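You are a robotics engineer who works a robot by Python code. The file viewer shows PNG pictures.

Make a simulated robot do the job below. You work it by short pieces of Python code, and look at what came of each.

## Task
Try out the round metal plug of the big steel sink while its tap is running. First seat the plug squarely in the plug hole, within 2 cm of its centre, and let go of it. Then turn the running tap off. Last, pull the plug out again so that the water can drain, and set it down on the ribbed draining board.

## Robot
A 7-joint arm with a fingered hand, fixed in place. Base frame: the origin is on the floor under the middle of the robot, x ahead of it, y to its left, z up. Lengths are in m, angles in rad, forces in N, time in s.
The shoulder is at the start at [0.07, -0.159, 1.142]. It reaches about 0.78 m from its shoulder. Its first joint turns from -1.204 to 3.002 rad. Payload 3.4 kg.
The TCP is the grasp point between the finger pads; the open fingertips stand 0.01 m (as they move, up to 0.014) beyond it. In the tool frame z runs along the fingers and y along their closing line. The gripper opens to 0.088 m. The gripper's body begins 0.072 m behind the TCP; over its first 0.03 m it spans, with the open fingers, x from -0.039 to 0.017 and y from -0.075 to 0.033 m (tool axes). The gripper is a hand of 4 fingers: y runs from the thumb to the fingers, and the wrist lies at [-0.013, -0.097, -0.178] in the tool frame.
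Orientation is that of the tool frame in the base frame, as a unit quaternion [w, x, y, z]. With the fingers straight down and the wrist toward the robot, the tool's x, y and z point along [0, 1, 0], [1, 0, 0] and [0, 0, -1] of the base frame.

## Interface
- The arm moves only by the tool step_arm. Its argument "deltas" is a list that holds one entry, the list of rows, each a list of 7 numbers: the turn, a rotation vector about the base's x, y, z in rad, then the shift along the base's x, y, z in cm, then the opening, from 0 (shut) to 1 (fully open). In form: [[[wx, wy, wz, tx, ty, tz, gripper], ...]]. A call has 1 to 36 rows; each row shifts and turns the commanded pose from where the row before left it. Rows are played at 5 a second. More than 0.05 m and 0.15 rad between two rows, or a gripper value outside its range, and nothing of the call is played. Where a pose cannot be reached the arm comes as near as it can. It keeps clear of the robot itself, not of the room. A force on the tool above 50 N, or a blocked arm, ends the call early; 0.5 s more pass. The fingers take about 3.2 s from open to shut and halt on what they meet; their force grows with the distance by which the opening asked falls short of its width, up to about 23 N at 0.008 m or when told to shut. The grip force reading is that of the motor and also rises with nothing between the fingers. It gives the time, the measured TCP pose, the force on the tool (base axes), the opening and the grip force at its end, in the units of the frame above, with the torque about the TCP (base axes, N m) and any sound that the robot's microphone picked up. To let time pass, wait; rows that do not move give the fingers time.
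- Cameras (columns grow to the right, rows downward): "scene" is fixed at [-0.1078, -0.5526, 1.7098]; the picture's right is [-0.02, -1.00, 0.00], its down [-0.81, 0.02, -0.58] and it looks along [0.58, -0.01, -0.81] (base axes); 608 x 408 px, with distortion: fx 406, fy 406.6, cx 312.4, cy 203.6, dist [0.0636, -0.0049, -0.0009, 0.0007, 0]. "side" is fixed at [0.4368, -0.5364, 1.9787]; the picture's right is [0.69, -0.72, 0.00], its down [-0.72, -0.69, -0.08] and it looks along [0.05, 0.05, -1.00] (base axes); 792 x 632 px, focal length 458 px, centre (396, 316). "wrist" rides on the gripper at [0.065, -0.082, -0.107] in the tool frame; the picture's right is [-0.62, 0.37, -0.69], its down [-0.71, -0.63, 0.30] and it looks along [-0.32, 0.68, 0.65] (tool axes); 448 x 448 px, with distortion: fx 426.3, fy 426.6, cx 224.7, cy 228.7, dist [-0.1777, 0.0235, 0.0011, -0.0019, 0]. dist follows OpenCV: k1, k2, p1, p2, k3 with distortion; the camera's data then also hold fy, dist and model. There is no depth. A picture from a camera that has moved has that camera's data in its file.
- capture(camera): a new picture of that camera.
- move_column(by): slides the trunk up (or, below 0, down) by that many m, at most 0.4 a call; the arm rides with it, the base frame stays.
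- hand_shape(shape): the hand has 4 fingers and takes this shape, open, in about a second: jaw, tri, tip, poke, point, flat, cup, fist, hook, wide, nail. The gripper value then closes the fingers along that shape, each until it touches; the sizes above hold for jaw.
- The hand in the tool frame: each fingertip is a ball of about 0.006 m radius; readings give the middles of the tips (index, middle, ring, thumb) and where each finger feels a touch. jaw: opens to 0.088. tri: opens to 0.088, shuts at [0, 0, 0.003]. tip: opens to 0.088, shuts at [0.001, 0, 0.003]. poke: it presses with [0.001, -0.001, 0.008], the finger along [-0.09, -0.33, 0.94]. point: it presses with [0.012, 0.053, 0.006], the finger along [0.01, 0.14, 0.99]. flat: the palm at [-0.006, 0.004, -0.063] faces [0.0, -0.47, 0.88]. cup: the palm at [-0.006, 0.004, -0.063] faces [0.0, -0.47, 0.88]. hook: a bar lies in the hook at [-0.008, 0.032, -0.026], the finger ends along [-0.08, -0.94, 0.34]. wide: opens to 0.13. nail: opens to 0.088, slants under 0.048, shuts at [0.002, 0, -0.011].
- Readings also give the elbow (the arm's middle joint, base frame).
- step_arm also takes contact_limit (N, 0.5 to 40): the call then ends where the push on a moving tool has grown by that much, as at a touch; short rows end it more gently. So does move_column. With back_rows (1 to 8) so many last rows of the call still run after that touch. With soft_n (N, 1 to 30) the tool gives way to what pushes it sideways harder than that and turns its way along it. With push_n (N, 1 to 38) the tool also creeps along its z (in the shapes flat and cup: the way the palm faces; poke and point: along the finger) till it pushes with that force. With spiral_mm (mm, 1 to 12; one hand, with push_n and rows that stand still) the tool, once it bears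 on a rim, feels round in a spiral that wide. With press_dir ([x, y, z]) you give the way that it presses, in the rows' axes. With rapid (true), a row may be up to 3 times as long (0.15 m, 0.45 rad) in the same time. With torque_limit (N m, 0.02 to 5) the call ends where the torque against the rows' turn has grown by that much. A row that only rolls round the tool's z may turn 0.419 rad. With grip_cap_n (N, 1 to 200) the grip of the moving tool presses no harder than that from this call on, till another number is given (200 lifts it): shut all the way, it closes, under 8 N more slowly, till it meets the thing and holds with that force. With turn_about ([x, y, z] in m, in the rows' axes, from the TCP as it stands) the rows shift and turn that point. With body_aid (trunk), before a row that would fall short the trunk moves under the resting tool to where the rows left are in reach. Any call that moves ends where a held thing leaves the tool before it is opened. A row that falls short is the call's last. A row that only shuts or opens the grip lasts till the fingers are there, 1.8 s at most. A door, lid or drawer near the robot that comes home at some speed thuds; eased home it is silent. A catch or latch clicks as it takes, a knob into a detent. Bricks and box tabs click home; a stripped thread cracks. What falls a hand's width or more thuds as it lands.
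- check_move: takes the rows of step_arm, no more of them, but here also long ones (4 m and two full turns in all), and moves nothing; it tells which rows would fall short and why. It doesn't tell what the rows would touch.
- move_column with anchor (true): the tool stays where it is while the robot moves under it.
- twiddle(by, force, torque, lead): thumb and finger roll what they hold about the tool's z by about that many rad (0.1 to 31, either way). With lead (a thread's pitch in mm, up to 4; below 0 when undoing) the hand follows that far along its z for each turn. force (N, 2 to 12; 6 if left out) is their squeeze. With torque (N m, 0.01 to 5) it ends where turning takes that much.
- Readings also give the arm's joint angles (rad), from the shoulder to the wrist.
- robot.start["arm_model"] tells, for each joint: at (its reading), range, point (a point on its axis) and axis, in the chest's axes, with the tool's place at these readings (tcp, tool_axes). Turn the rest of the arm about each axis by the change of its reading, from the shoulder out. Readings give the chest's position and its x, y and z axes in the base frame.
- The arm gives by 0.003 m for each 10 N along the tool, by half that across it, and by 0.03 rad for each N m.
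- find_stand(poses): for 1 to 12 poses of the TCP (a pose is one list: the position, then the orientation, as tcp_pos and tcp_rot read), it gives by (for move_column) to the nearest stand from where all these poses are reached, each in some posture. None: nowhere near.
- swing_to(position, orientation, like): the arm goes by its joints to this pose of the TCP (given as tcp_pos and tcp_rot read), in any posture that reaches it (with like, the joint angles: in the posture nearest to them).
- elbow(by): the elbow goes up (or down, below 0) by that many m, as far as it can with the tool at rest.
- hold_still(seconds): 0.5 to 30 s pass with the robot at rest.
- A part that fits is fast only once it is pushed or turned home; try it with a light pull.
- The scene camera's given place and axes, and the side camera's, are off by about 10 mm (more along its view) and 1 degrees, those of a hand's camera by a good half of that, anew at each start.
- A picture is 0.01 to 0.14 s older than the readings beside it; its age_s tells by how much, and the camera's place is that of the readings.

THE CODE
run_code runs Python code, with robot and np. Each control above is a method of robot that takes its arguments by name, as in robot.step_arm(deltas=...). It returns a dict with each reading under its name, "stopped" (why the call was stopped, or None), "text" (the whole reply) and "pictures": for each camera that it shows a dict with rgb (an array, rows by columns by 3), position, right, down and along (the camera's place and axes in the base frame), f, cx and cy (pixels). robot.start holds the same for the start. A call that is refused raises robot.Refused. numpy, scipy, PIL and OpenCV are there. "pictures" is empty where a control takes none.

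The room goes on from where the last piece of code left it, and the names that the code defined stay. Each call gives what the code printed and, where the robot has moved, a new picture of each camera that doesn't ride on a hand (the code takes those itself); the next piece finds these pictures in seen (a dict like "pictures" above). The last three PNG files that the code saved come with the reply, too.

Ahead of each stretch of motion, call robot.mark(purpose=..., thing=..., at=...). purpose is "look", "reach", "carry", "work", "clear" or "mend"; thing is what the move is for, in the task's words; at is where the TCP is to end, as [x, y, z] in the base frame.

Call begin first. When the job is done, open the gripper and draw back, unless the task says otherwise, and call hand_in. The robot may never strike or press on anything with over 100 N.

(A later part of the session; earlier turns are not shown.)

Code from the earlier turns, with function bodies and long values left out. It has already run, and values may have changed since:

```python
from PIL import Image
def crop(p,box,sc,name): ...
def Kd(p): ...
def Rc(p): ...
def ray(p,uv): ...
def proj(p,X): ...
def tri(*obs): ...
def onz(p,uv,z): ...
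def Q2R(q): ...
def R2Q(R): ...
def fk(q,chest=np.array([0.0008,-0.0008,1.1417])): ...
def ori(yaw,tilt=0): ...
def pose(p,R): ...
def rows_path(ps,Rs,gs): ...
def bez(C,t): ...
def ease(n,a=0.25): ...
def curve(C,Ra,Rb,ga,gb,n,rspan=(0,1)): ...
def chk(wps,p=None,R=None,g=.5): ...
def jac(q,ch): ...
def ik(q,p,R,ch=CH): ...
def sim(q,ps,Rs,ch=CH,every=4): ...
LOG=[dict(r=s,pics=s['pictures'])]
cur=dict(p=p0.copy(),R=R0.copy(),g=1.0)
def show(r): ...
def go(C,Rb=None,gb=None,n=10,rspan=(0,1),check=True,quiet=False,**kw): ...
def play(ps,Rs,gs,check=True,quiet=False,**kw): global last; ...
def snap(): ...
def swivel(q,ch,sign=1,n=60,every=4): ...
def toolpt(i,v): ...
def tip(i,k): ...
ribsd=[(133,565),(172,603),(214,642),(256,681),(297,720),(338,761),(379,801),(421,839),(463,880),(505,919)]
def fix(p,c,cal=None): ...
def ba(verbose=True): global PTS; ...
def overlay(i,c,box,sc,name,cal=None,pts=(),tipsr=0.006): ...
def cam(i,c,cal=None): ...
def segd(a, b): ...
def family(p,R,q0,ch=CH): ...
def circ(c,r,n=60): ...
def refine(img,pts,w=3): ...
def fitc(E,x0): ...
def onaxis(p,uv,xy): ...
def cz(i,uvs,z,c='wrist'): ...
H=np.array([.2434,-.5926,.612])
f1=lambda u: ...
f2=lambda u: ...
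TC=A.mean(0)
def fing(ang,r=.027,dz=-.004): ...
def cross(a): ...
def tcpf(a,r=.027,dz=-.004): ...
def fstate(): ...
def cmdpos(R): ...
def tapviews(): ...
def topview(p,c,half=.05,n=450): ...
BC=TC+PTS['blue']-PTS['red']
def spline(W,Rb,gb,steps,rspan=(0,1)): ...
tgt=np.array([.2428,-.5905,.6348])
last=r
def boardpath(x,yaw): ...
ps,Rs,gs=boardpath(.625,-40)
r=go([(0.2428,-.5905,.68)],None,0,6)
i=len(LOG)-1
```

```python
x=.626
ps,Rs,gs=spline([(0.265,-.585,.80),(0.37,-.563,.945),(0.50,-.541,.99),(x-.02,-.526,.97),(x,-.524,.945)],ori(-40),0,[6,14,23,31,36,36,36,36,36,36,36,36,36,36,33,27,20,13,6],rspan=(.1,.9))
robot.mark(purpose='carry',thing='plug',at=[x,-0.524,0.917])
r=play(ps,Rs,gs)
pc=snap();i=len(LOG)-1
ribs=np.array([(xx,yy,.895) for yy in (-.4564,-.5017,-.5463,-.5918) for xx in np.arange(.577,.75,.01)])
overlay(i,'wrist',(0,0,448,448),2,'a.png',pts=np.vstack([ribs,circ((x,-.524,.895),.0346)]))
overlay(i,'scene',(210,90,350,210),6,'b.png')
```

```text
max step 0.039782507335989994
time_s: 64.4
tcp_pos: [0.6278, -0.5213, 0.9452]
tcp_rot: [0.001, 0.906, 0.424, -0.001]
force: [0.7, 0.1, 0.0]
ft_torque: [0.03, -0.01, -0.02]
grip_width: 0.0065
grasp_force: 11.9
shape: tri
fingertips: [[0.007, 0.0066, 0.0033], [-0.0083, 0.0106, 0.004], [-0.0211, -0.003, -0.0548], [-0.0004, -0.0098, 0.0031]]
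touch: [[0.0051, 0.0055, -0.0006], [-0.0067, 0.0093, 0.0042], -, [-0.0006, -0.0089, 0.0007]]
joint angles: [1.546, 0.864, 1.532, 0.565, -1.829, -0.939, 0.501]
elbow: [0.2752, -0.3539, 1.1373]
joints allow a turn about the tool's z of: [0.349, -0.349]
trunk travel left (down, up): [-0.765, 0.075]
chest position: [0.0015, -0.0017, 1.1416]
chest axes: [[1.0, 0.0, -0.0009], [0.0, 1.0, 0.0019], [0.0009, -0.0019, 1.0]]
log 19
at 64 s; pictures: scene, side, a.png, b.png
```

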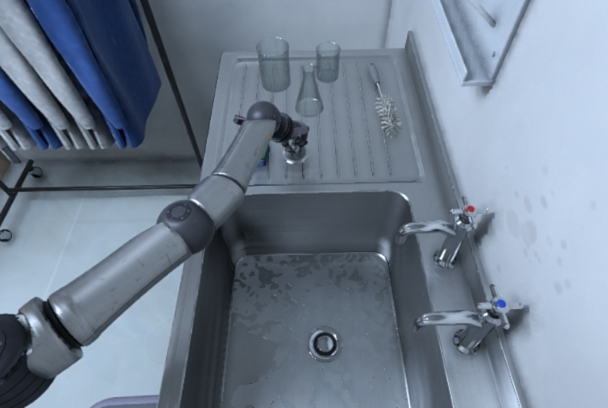

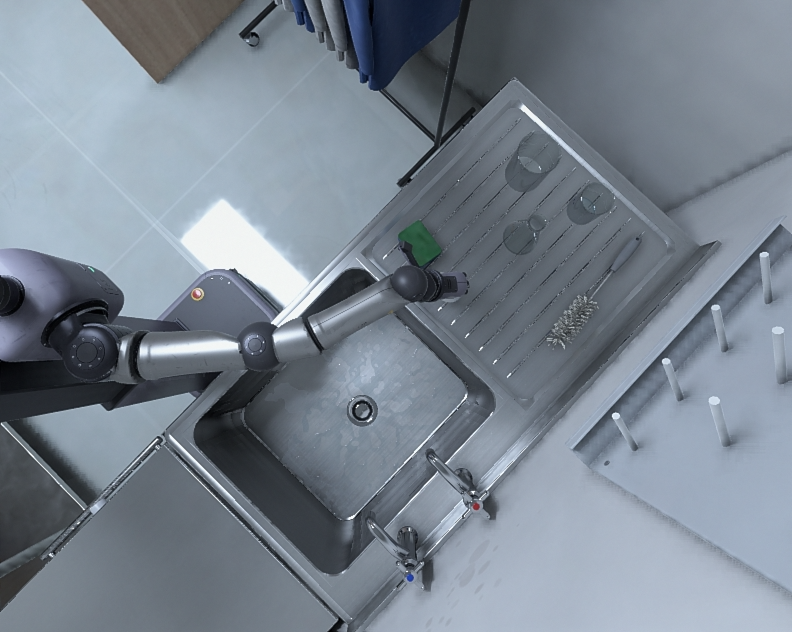

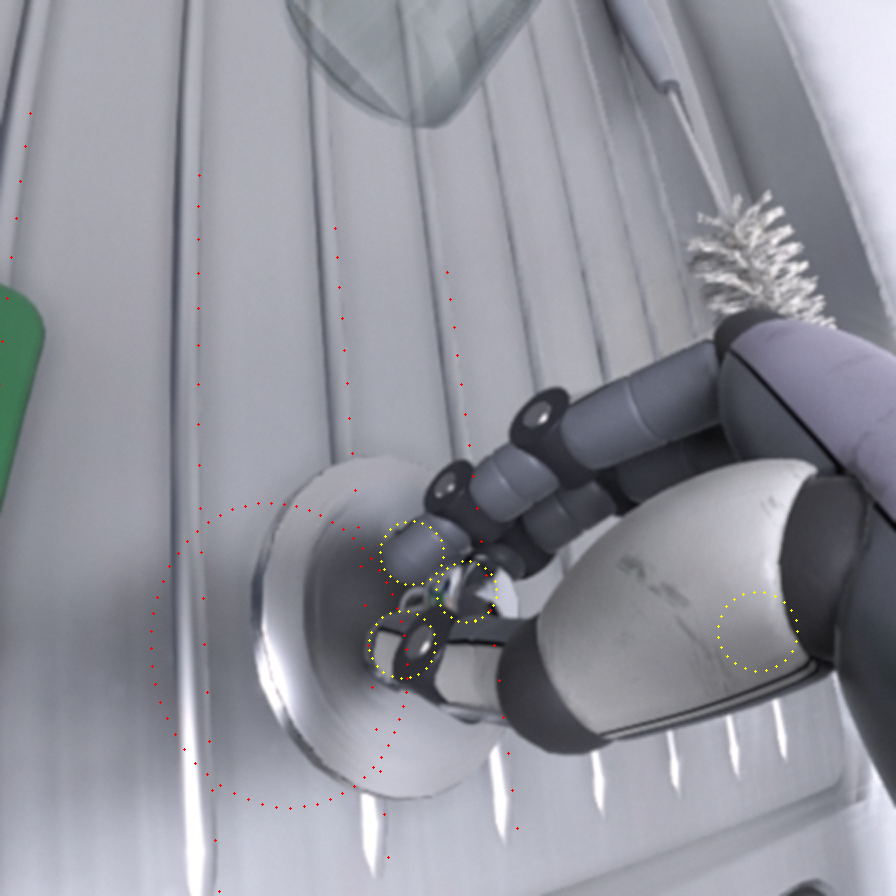

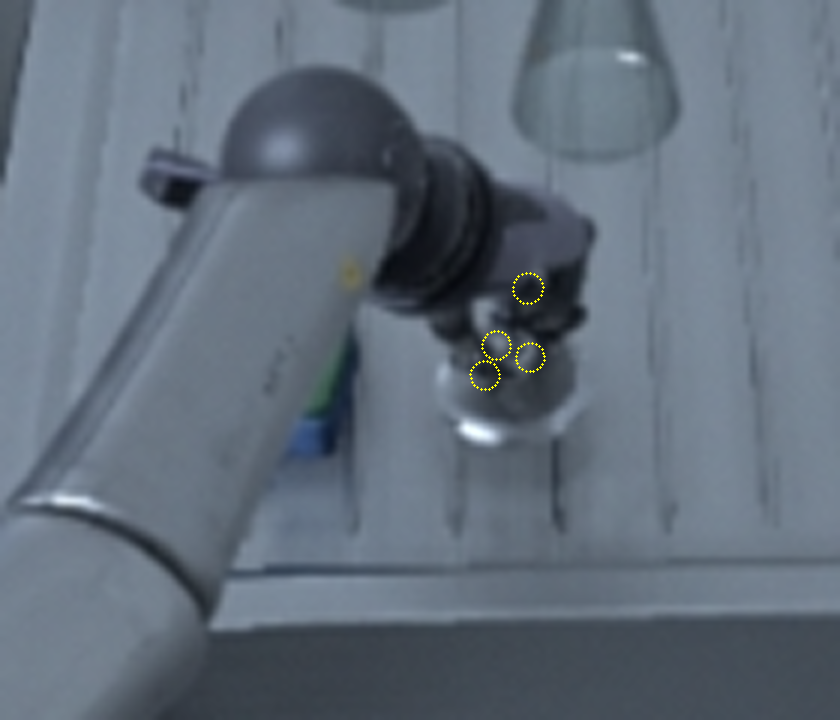

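```python
robot.mark(purpose='carry',thing='plug',at=[x,-0.524,0.915])
dz=np.r_[0,np.cumsum([.003,.005,.005,.004,.003,.002]+[.0013]*15)]
ps=[cur['p']-[0,0,d] for d in dz]
r=play(ps,[cur['R']]*len(ps),[0]*len(ps),contact_limit=3)
pc=snap();i=len(LOG)-1
overlay(i,'wrist',(0,0,448,448),2,'a.png',pts=ribs)
overlay(i,'scene',(210,90,350,210),6,'b.png',tipsr=0)
```

```text
time_s: 68.4
tcp_pos: [0.627, -0.5221, 0.9126]
tcp_rot: [0.002, 0.906, 0.424, -0.002]
force: [0.8, -0.7, 1.1]
ft_torque: [-0.03, 0.05, 0.0]
grip_width: 0.0065
grasp_force: 11.7
shape: tri
fingertips: [[0.007, 0.0066, 0.0033], [-0.0078, 0.0109, 0.0026], [-0.0211, -0.003, -0.0548], [-0.0001, -0.01, 0.0033]]
touch: [[0.0053, 0.0072, -0.0006], [-0.0075, 0.0104, 0.0038], -, [-0.0002, -0.0084, 0.0016]]
joint angles: [1.482, 0.841, 1.513, 0.525, -1.796, -0.869, 0.504]
elbow: [0.2774, -0.3507, 1.1222]
joints allow a turn about the tool's z of: [0.349, -0.175]
trunk travel left (down, up): [-0.765, 0.075]
chest position: [0.0014, -0.0015, 1.1415]
chest axes: [[1.0, 0.0, -0.0007], [0.0, 1.0, 0.0017], [0.0007, -0.0017, 1.0]]
stopped in row 17: the force on the tool changed by as much as was asked; the commanded pose now lies on the row's line, as far along as the tool got
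log 20
at 68 s; pictures: scene, side, a.png, b.png
```

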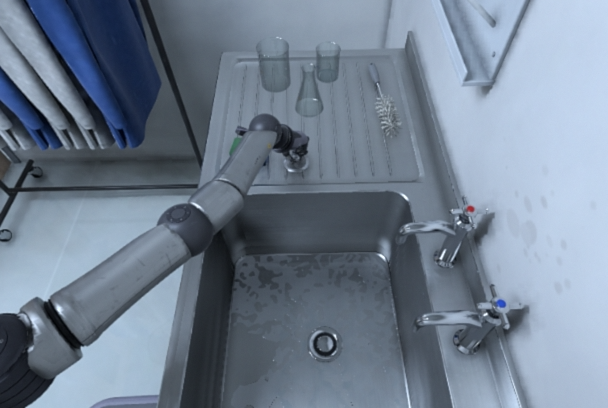

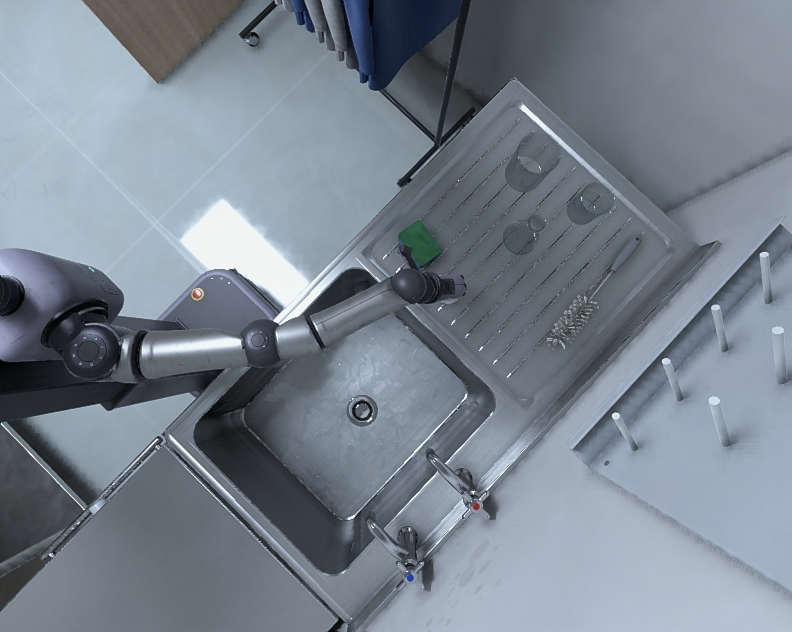

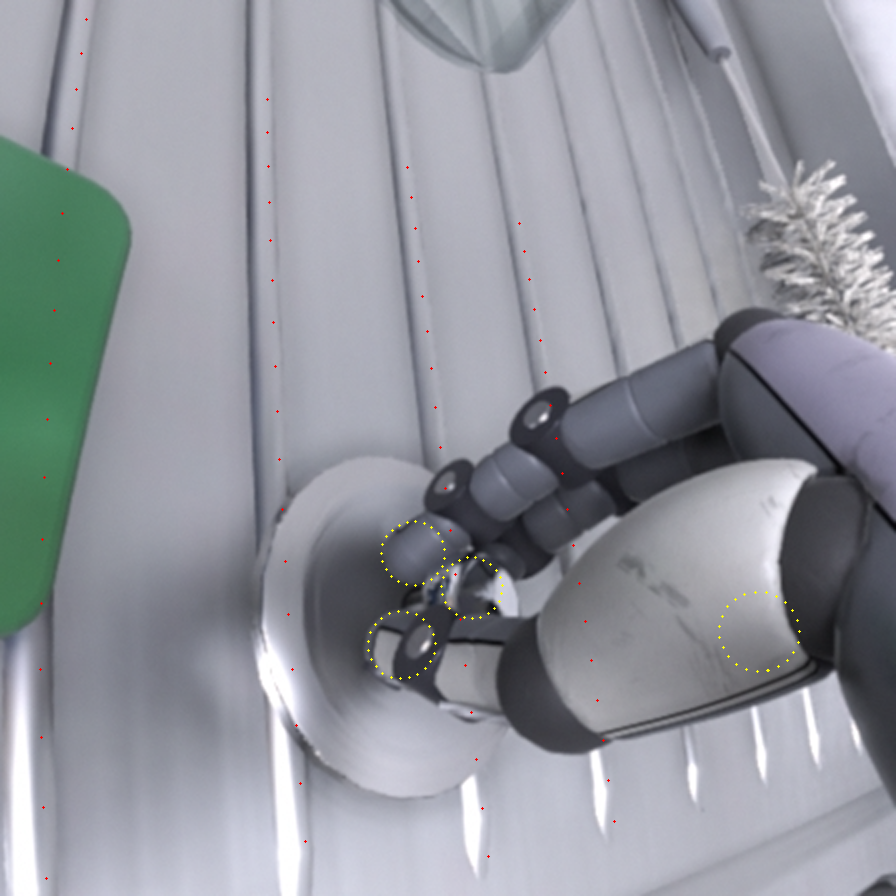

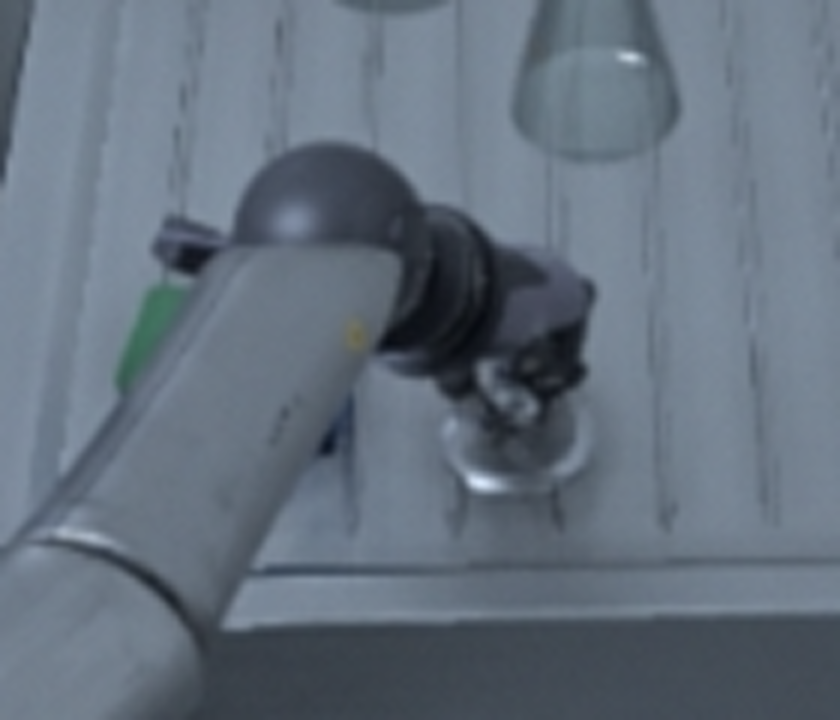

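```python
cur.update(R=ori(-40));c=cur['p'].copy();end=np.array([0.50,-0.43,1.08])
robot.mark(purpose='clear',thing='plug',at=[float(v) for v in end])
ps,Rs,gs=curve([c,c+[0,0,.07],c+[-.02,.012,.13],end],cur['R'],cur['R'],.45,1,11)
r=play([c]+ps,[Rs[0]]+Rs,[0]+gs)
pc=snap();i=len(LOG)-1
crop(pc['scene'],(180,30,540,380),3,'a.png')
crop(pc['side'],(330,110,660,600),2,'b.png')
Image.fromarray(np.vstack([np.hstack([topview(cam(i,c_),BC),topview(cam(i,c_),TC)]) for c_ in ('side','scene')])).save('c.png')
```

```text
time_s: 72.1
tcp_pos: [0.4996, -0.429, 1.0794]
tcp_rot: [0.002, 0.906, 0.424, -0.001]
force: [-0.5, 0.1, -0.2]
ft_torque: [0.0, 0.0, 0.01]
grip_width: 0.0835
grasp_force: 0.1
shape: tri
fingertips: [[0.0081, 0.0491, 0.0012], [-0.0081, 0.0507, 0.003], [-0.0206, -0.0058, -0.0474], [-0.0004, -0.0504, 0.0016]]
joint angles: [1.932, 1.398, 1.522, 1.686, -2.011, -1.492, 0.937]
elbow: [0.1422, -0.4285, 1.1691]
joints allow a turn about the tool's z of: [1.92, -2.094]
trunk travel left (down, up): [-0.765, 0.075]
chest position: [-0.0006, -0.003, 1.1438]
chest axes: [[1.0, 0.0, -0.0003], [0.0, 1.0, 0.0018], [0.0003, -0.0018, 1.0]]
log 21
at 72 s; pictures: scene, side, a.png, b.png, c.png
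```

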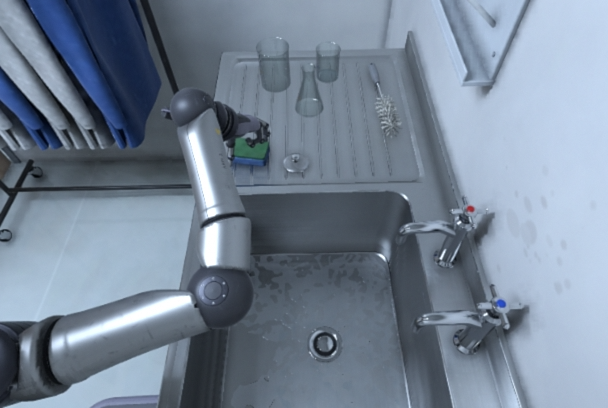

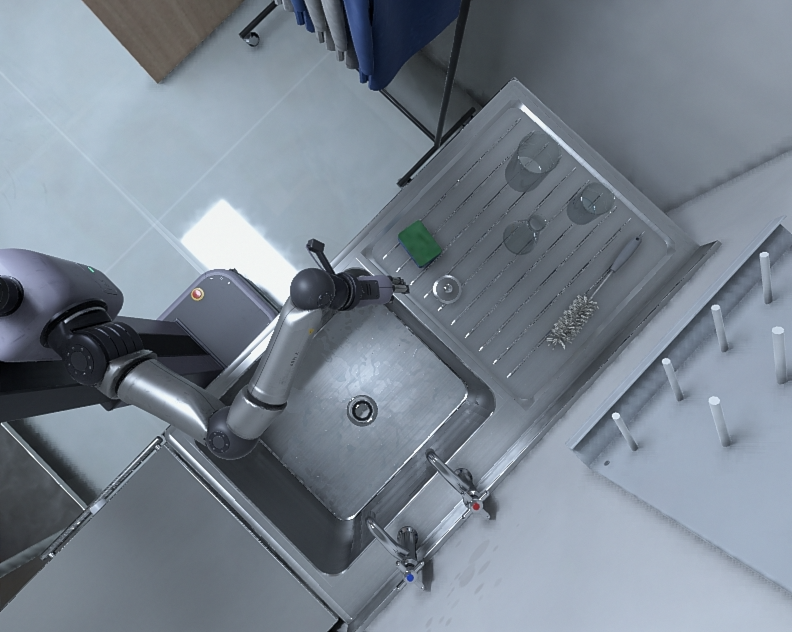

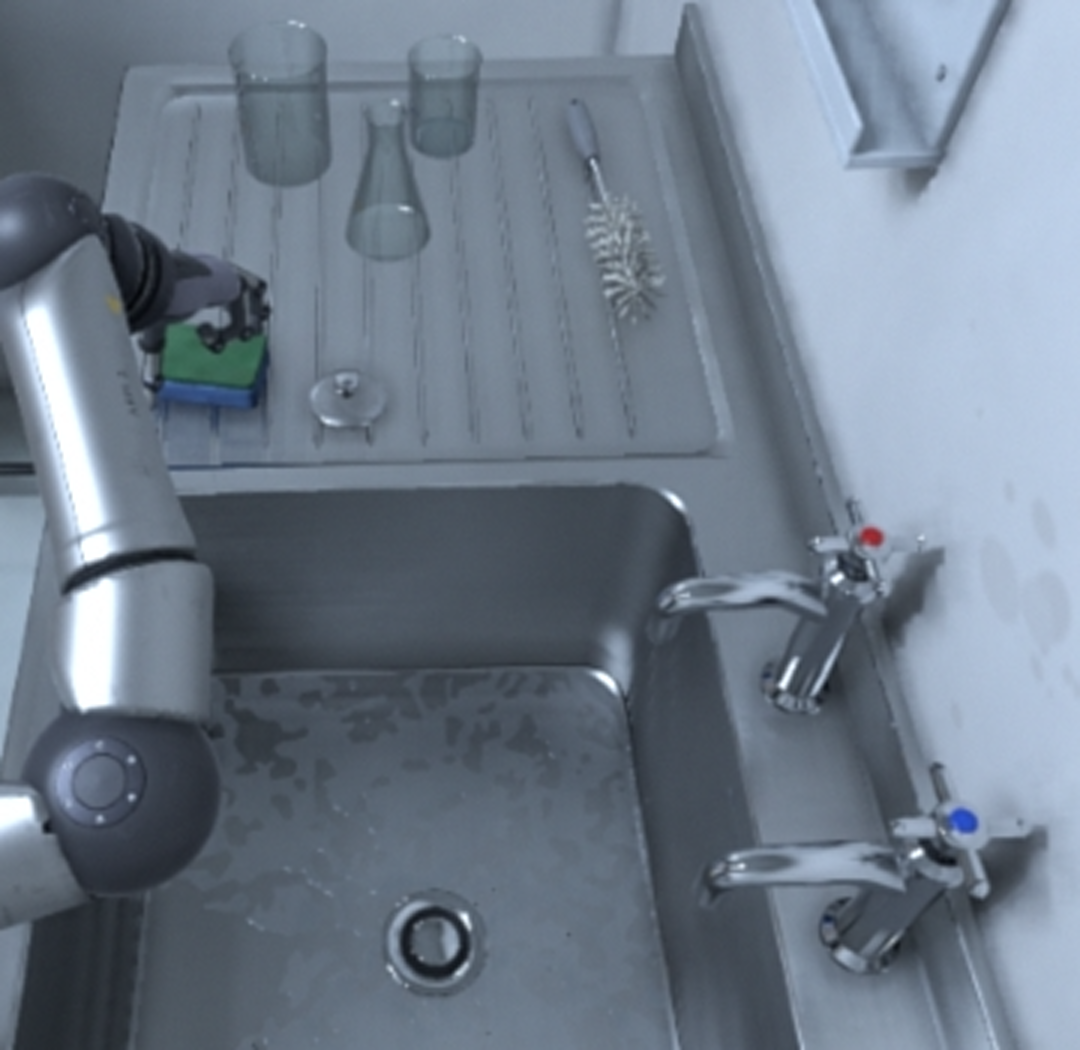

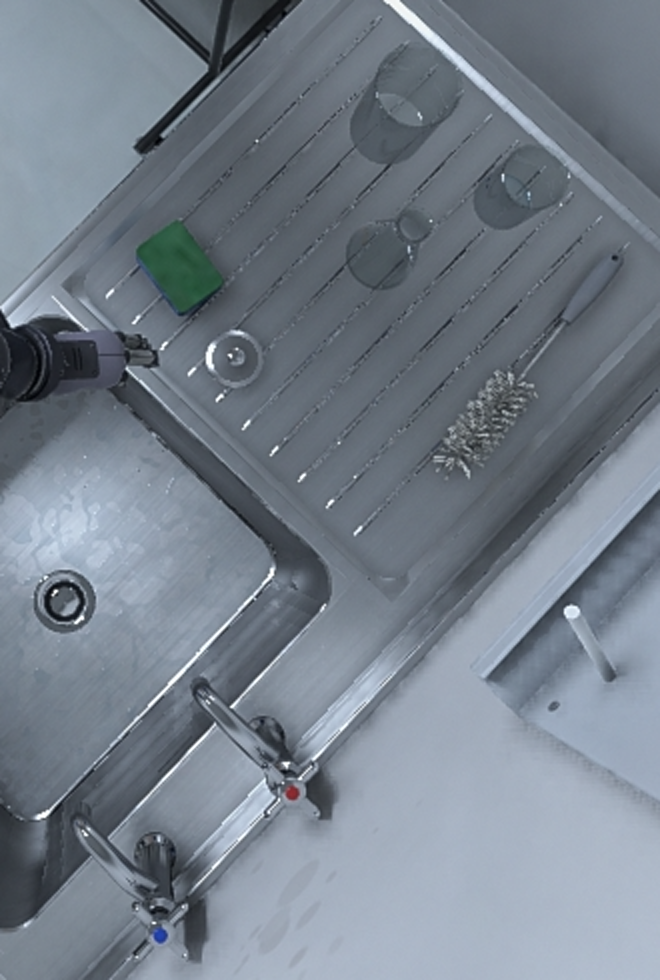

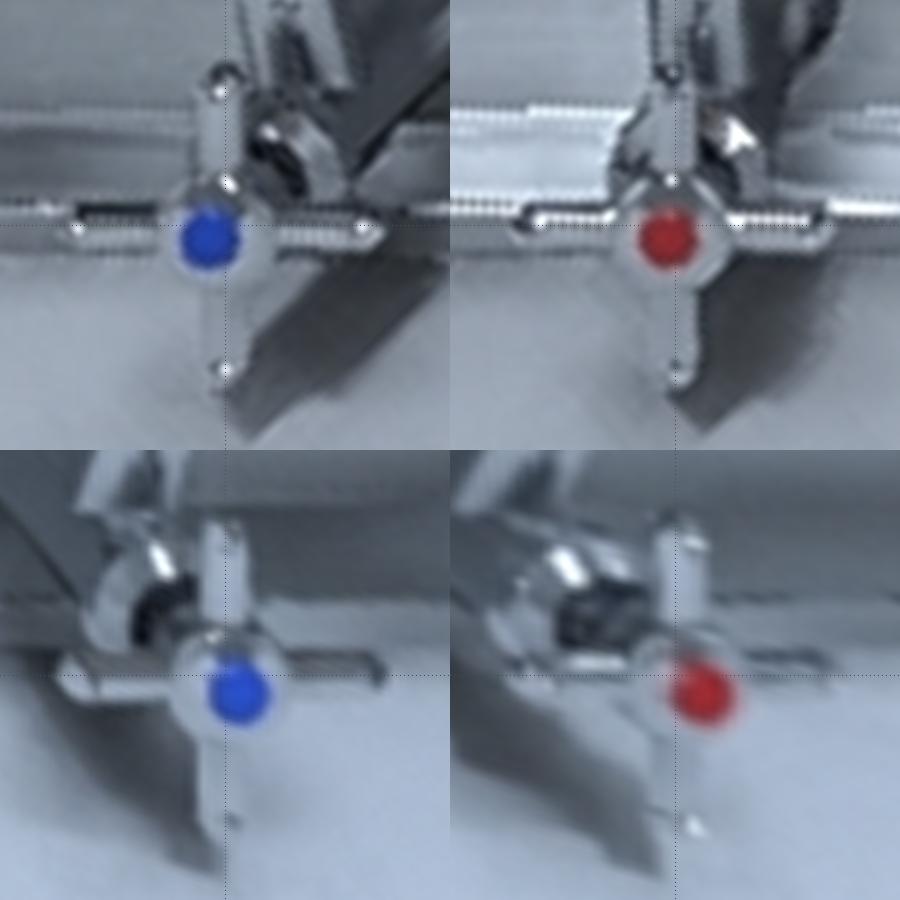

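Request:
hand_in()

```text
Handed in.
```

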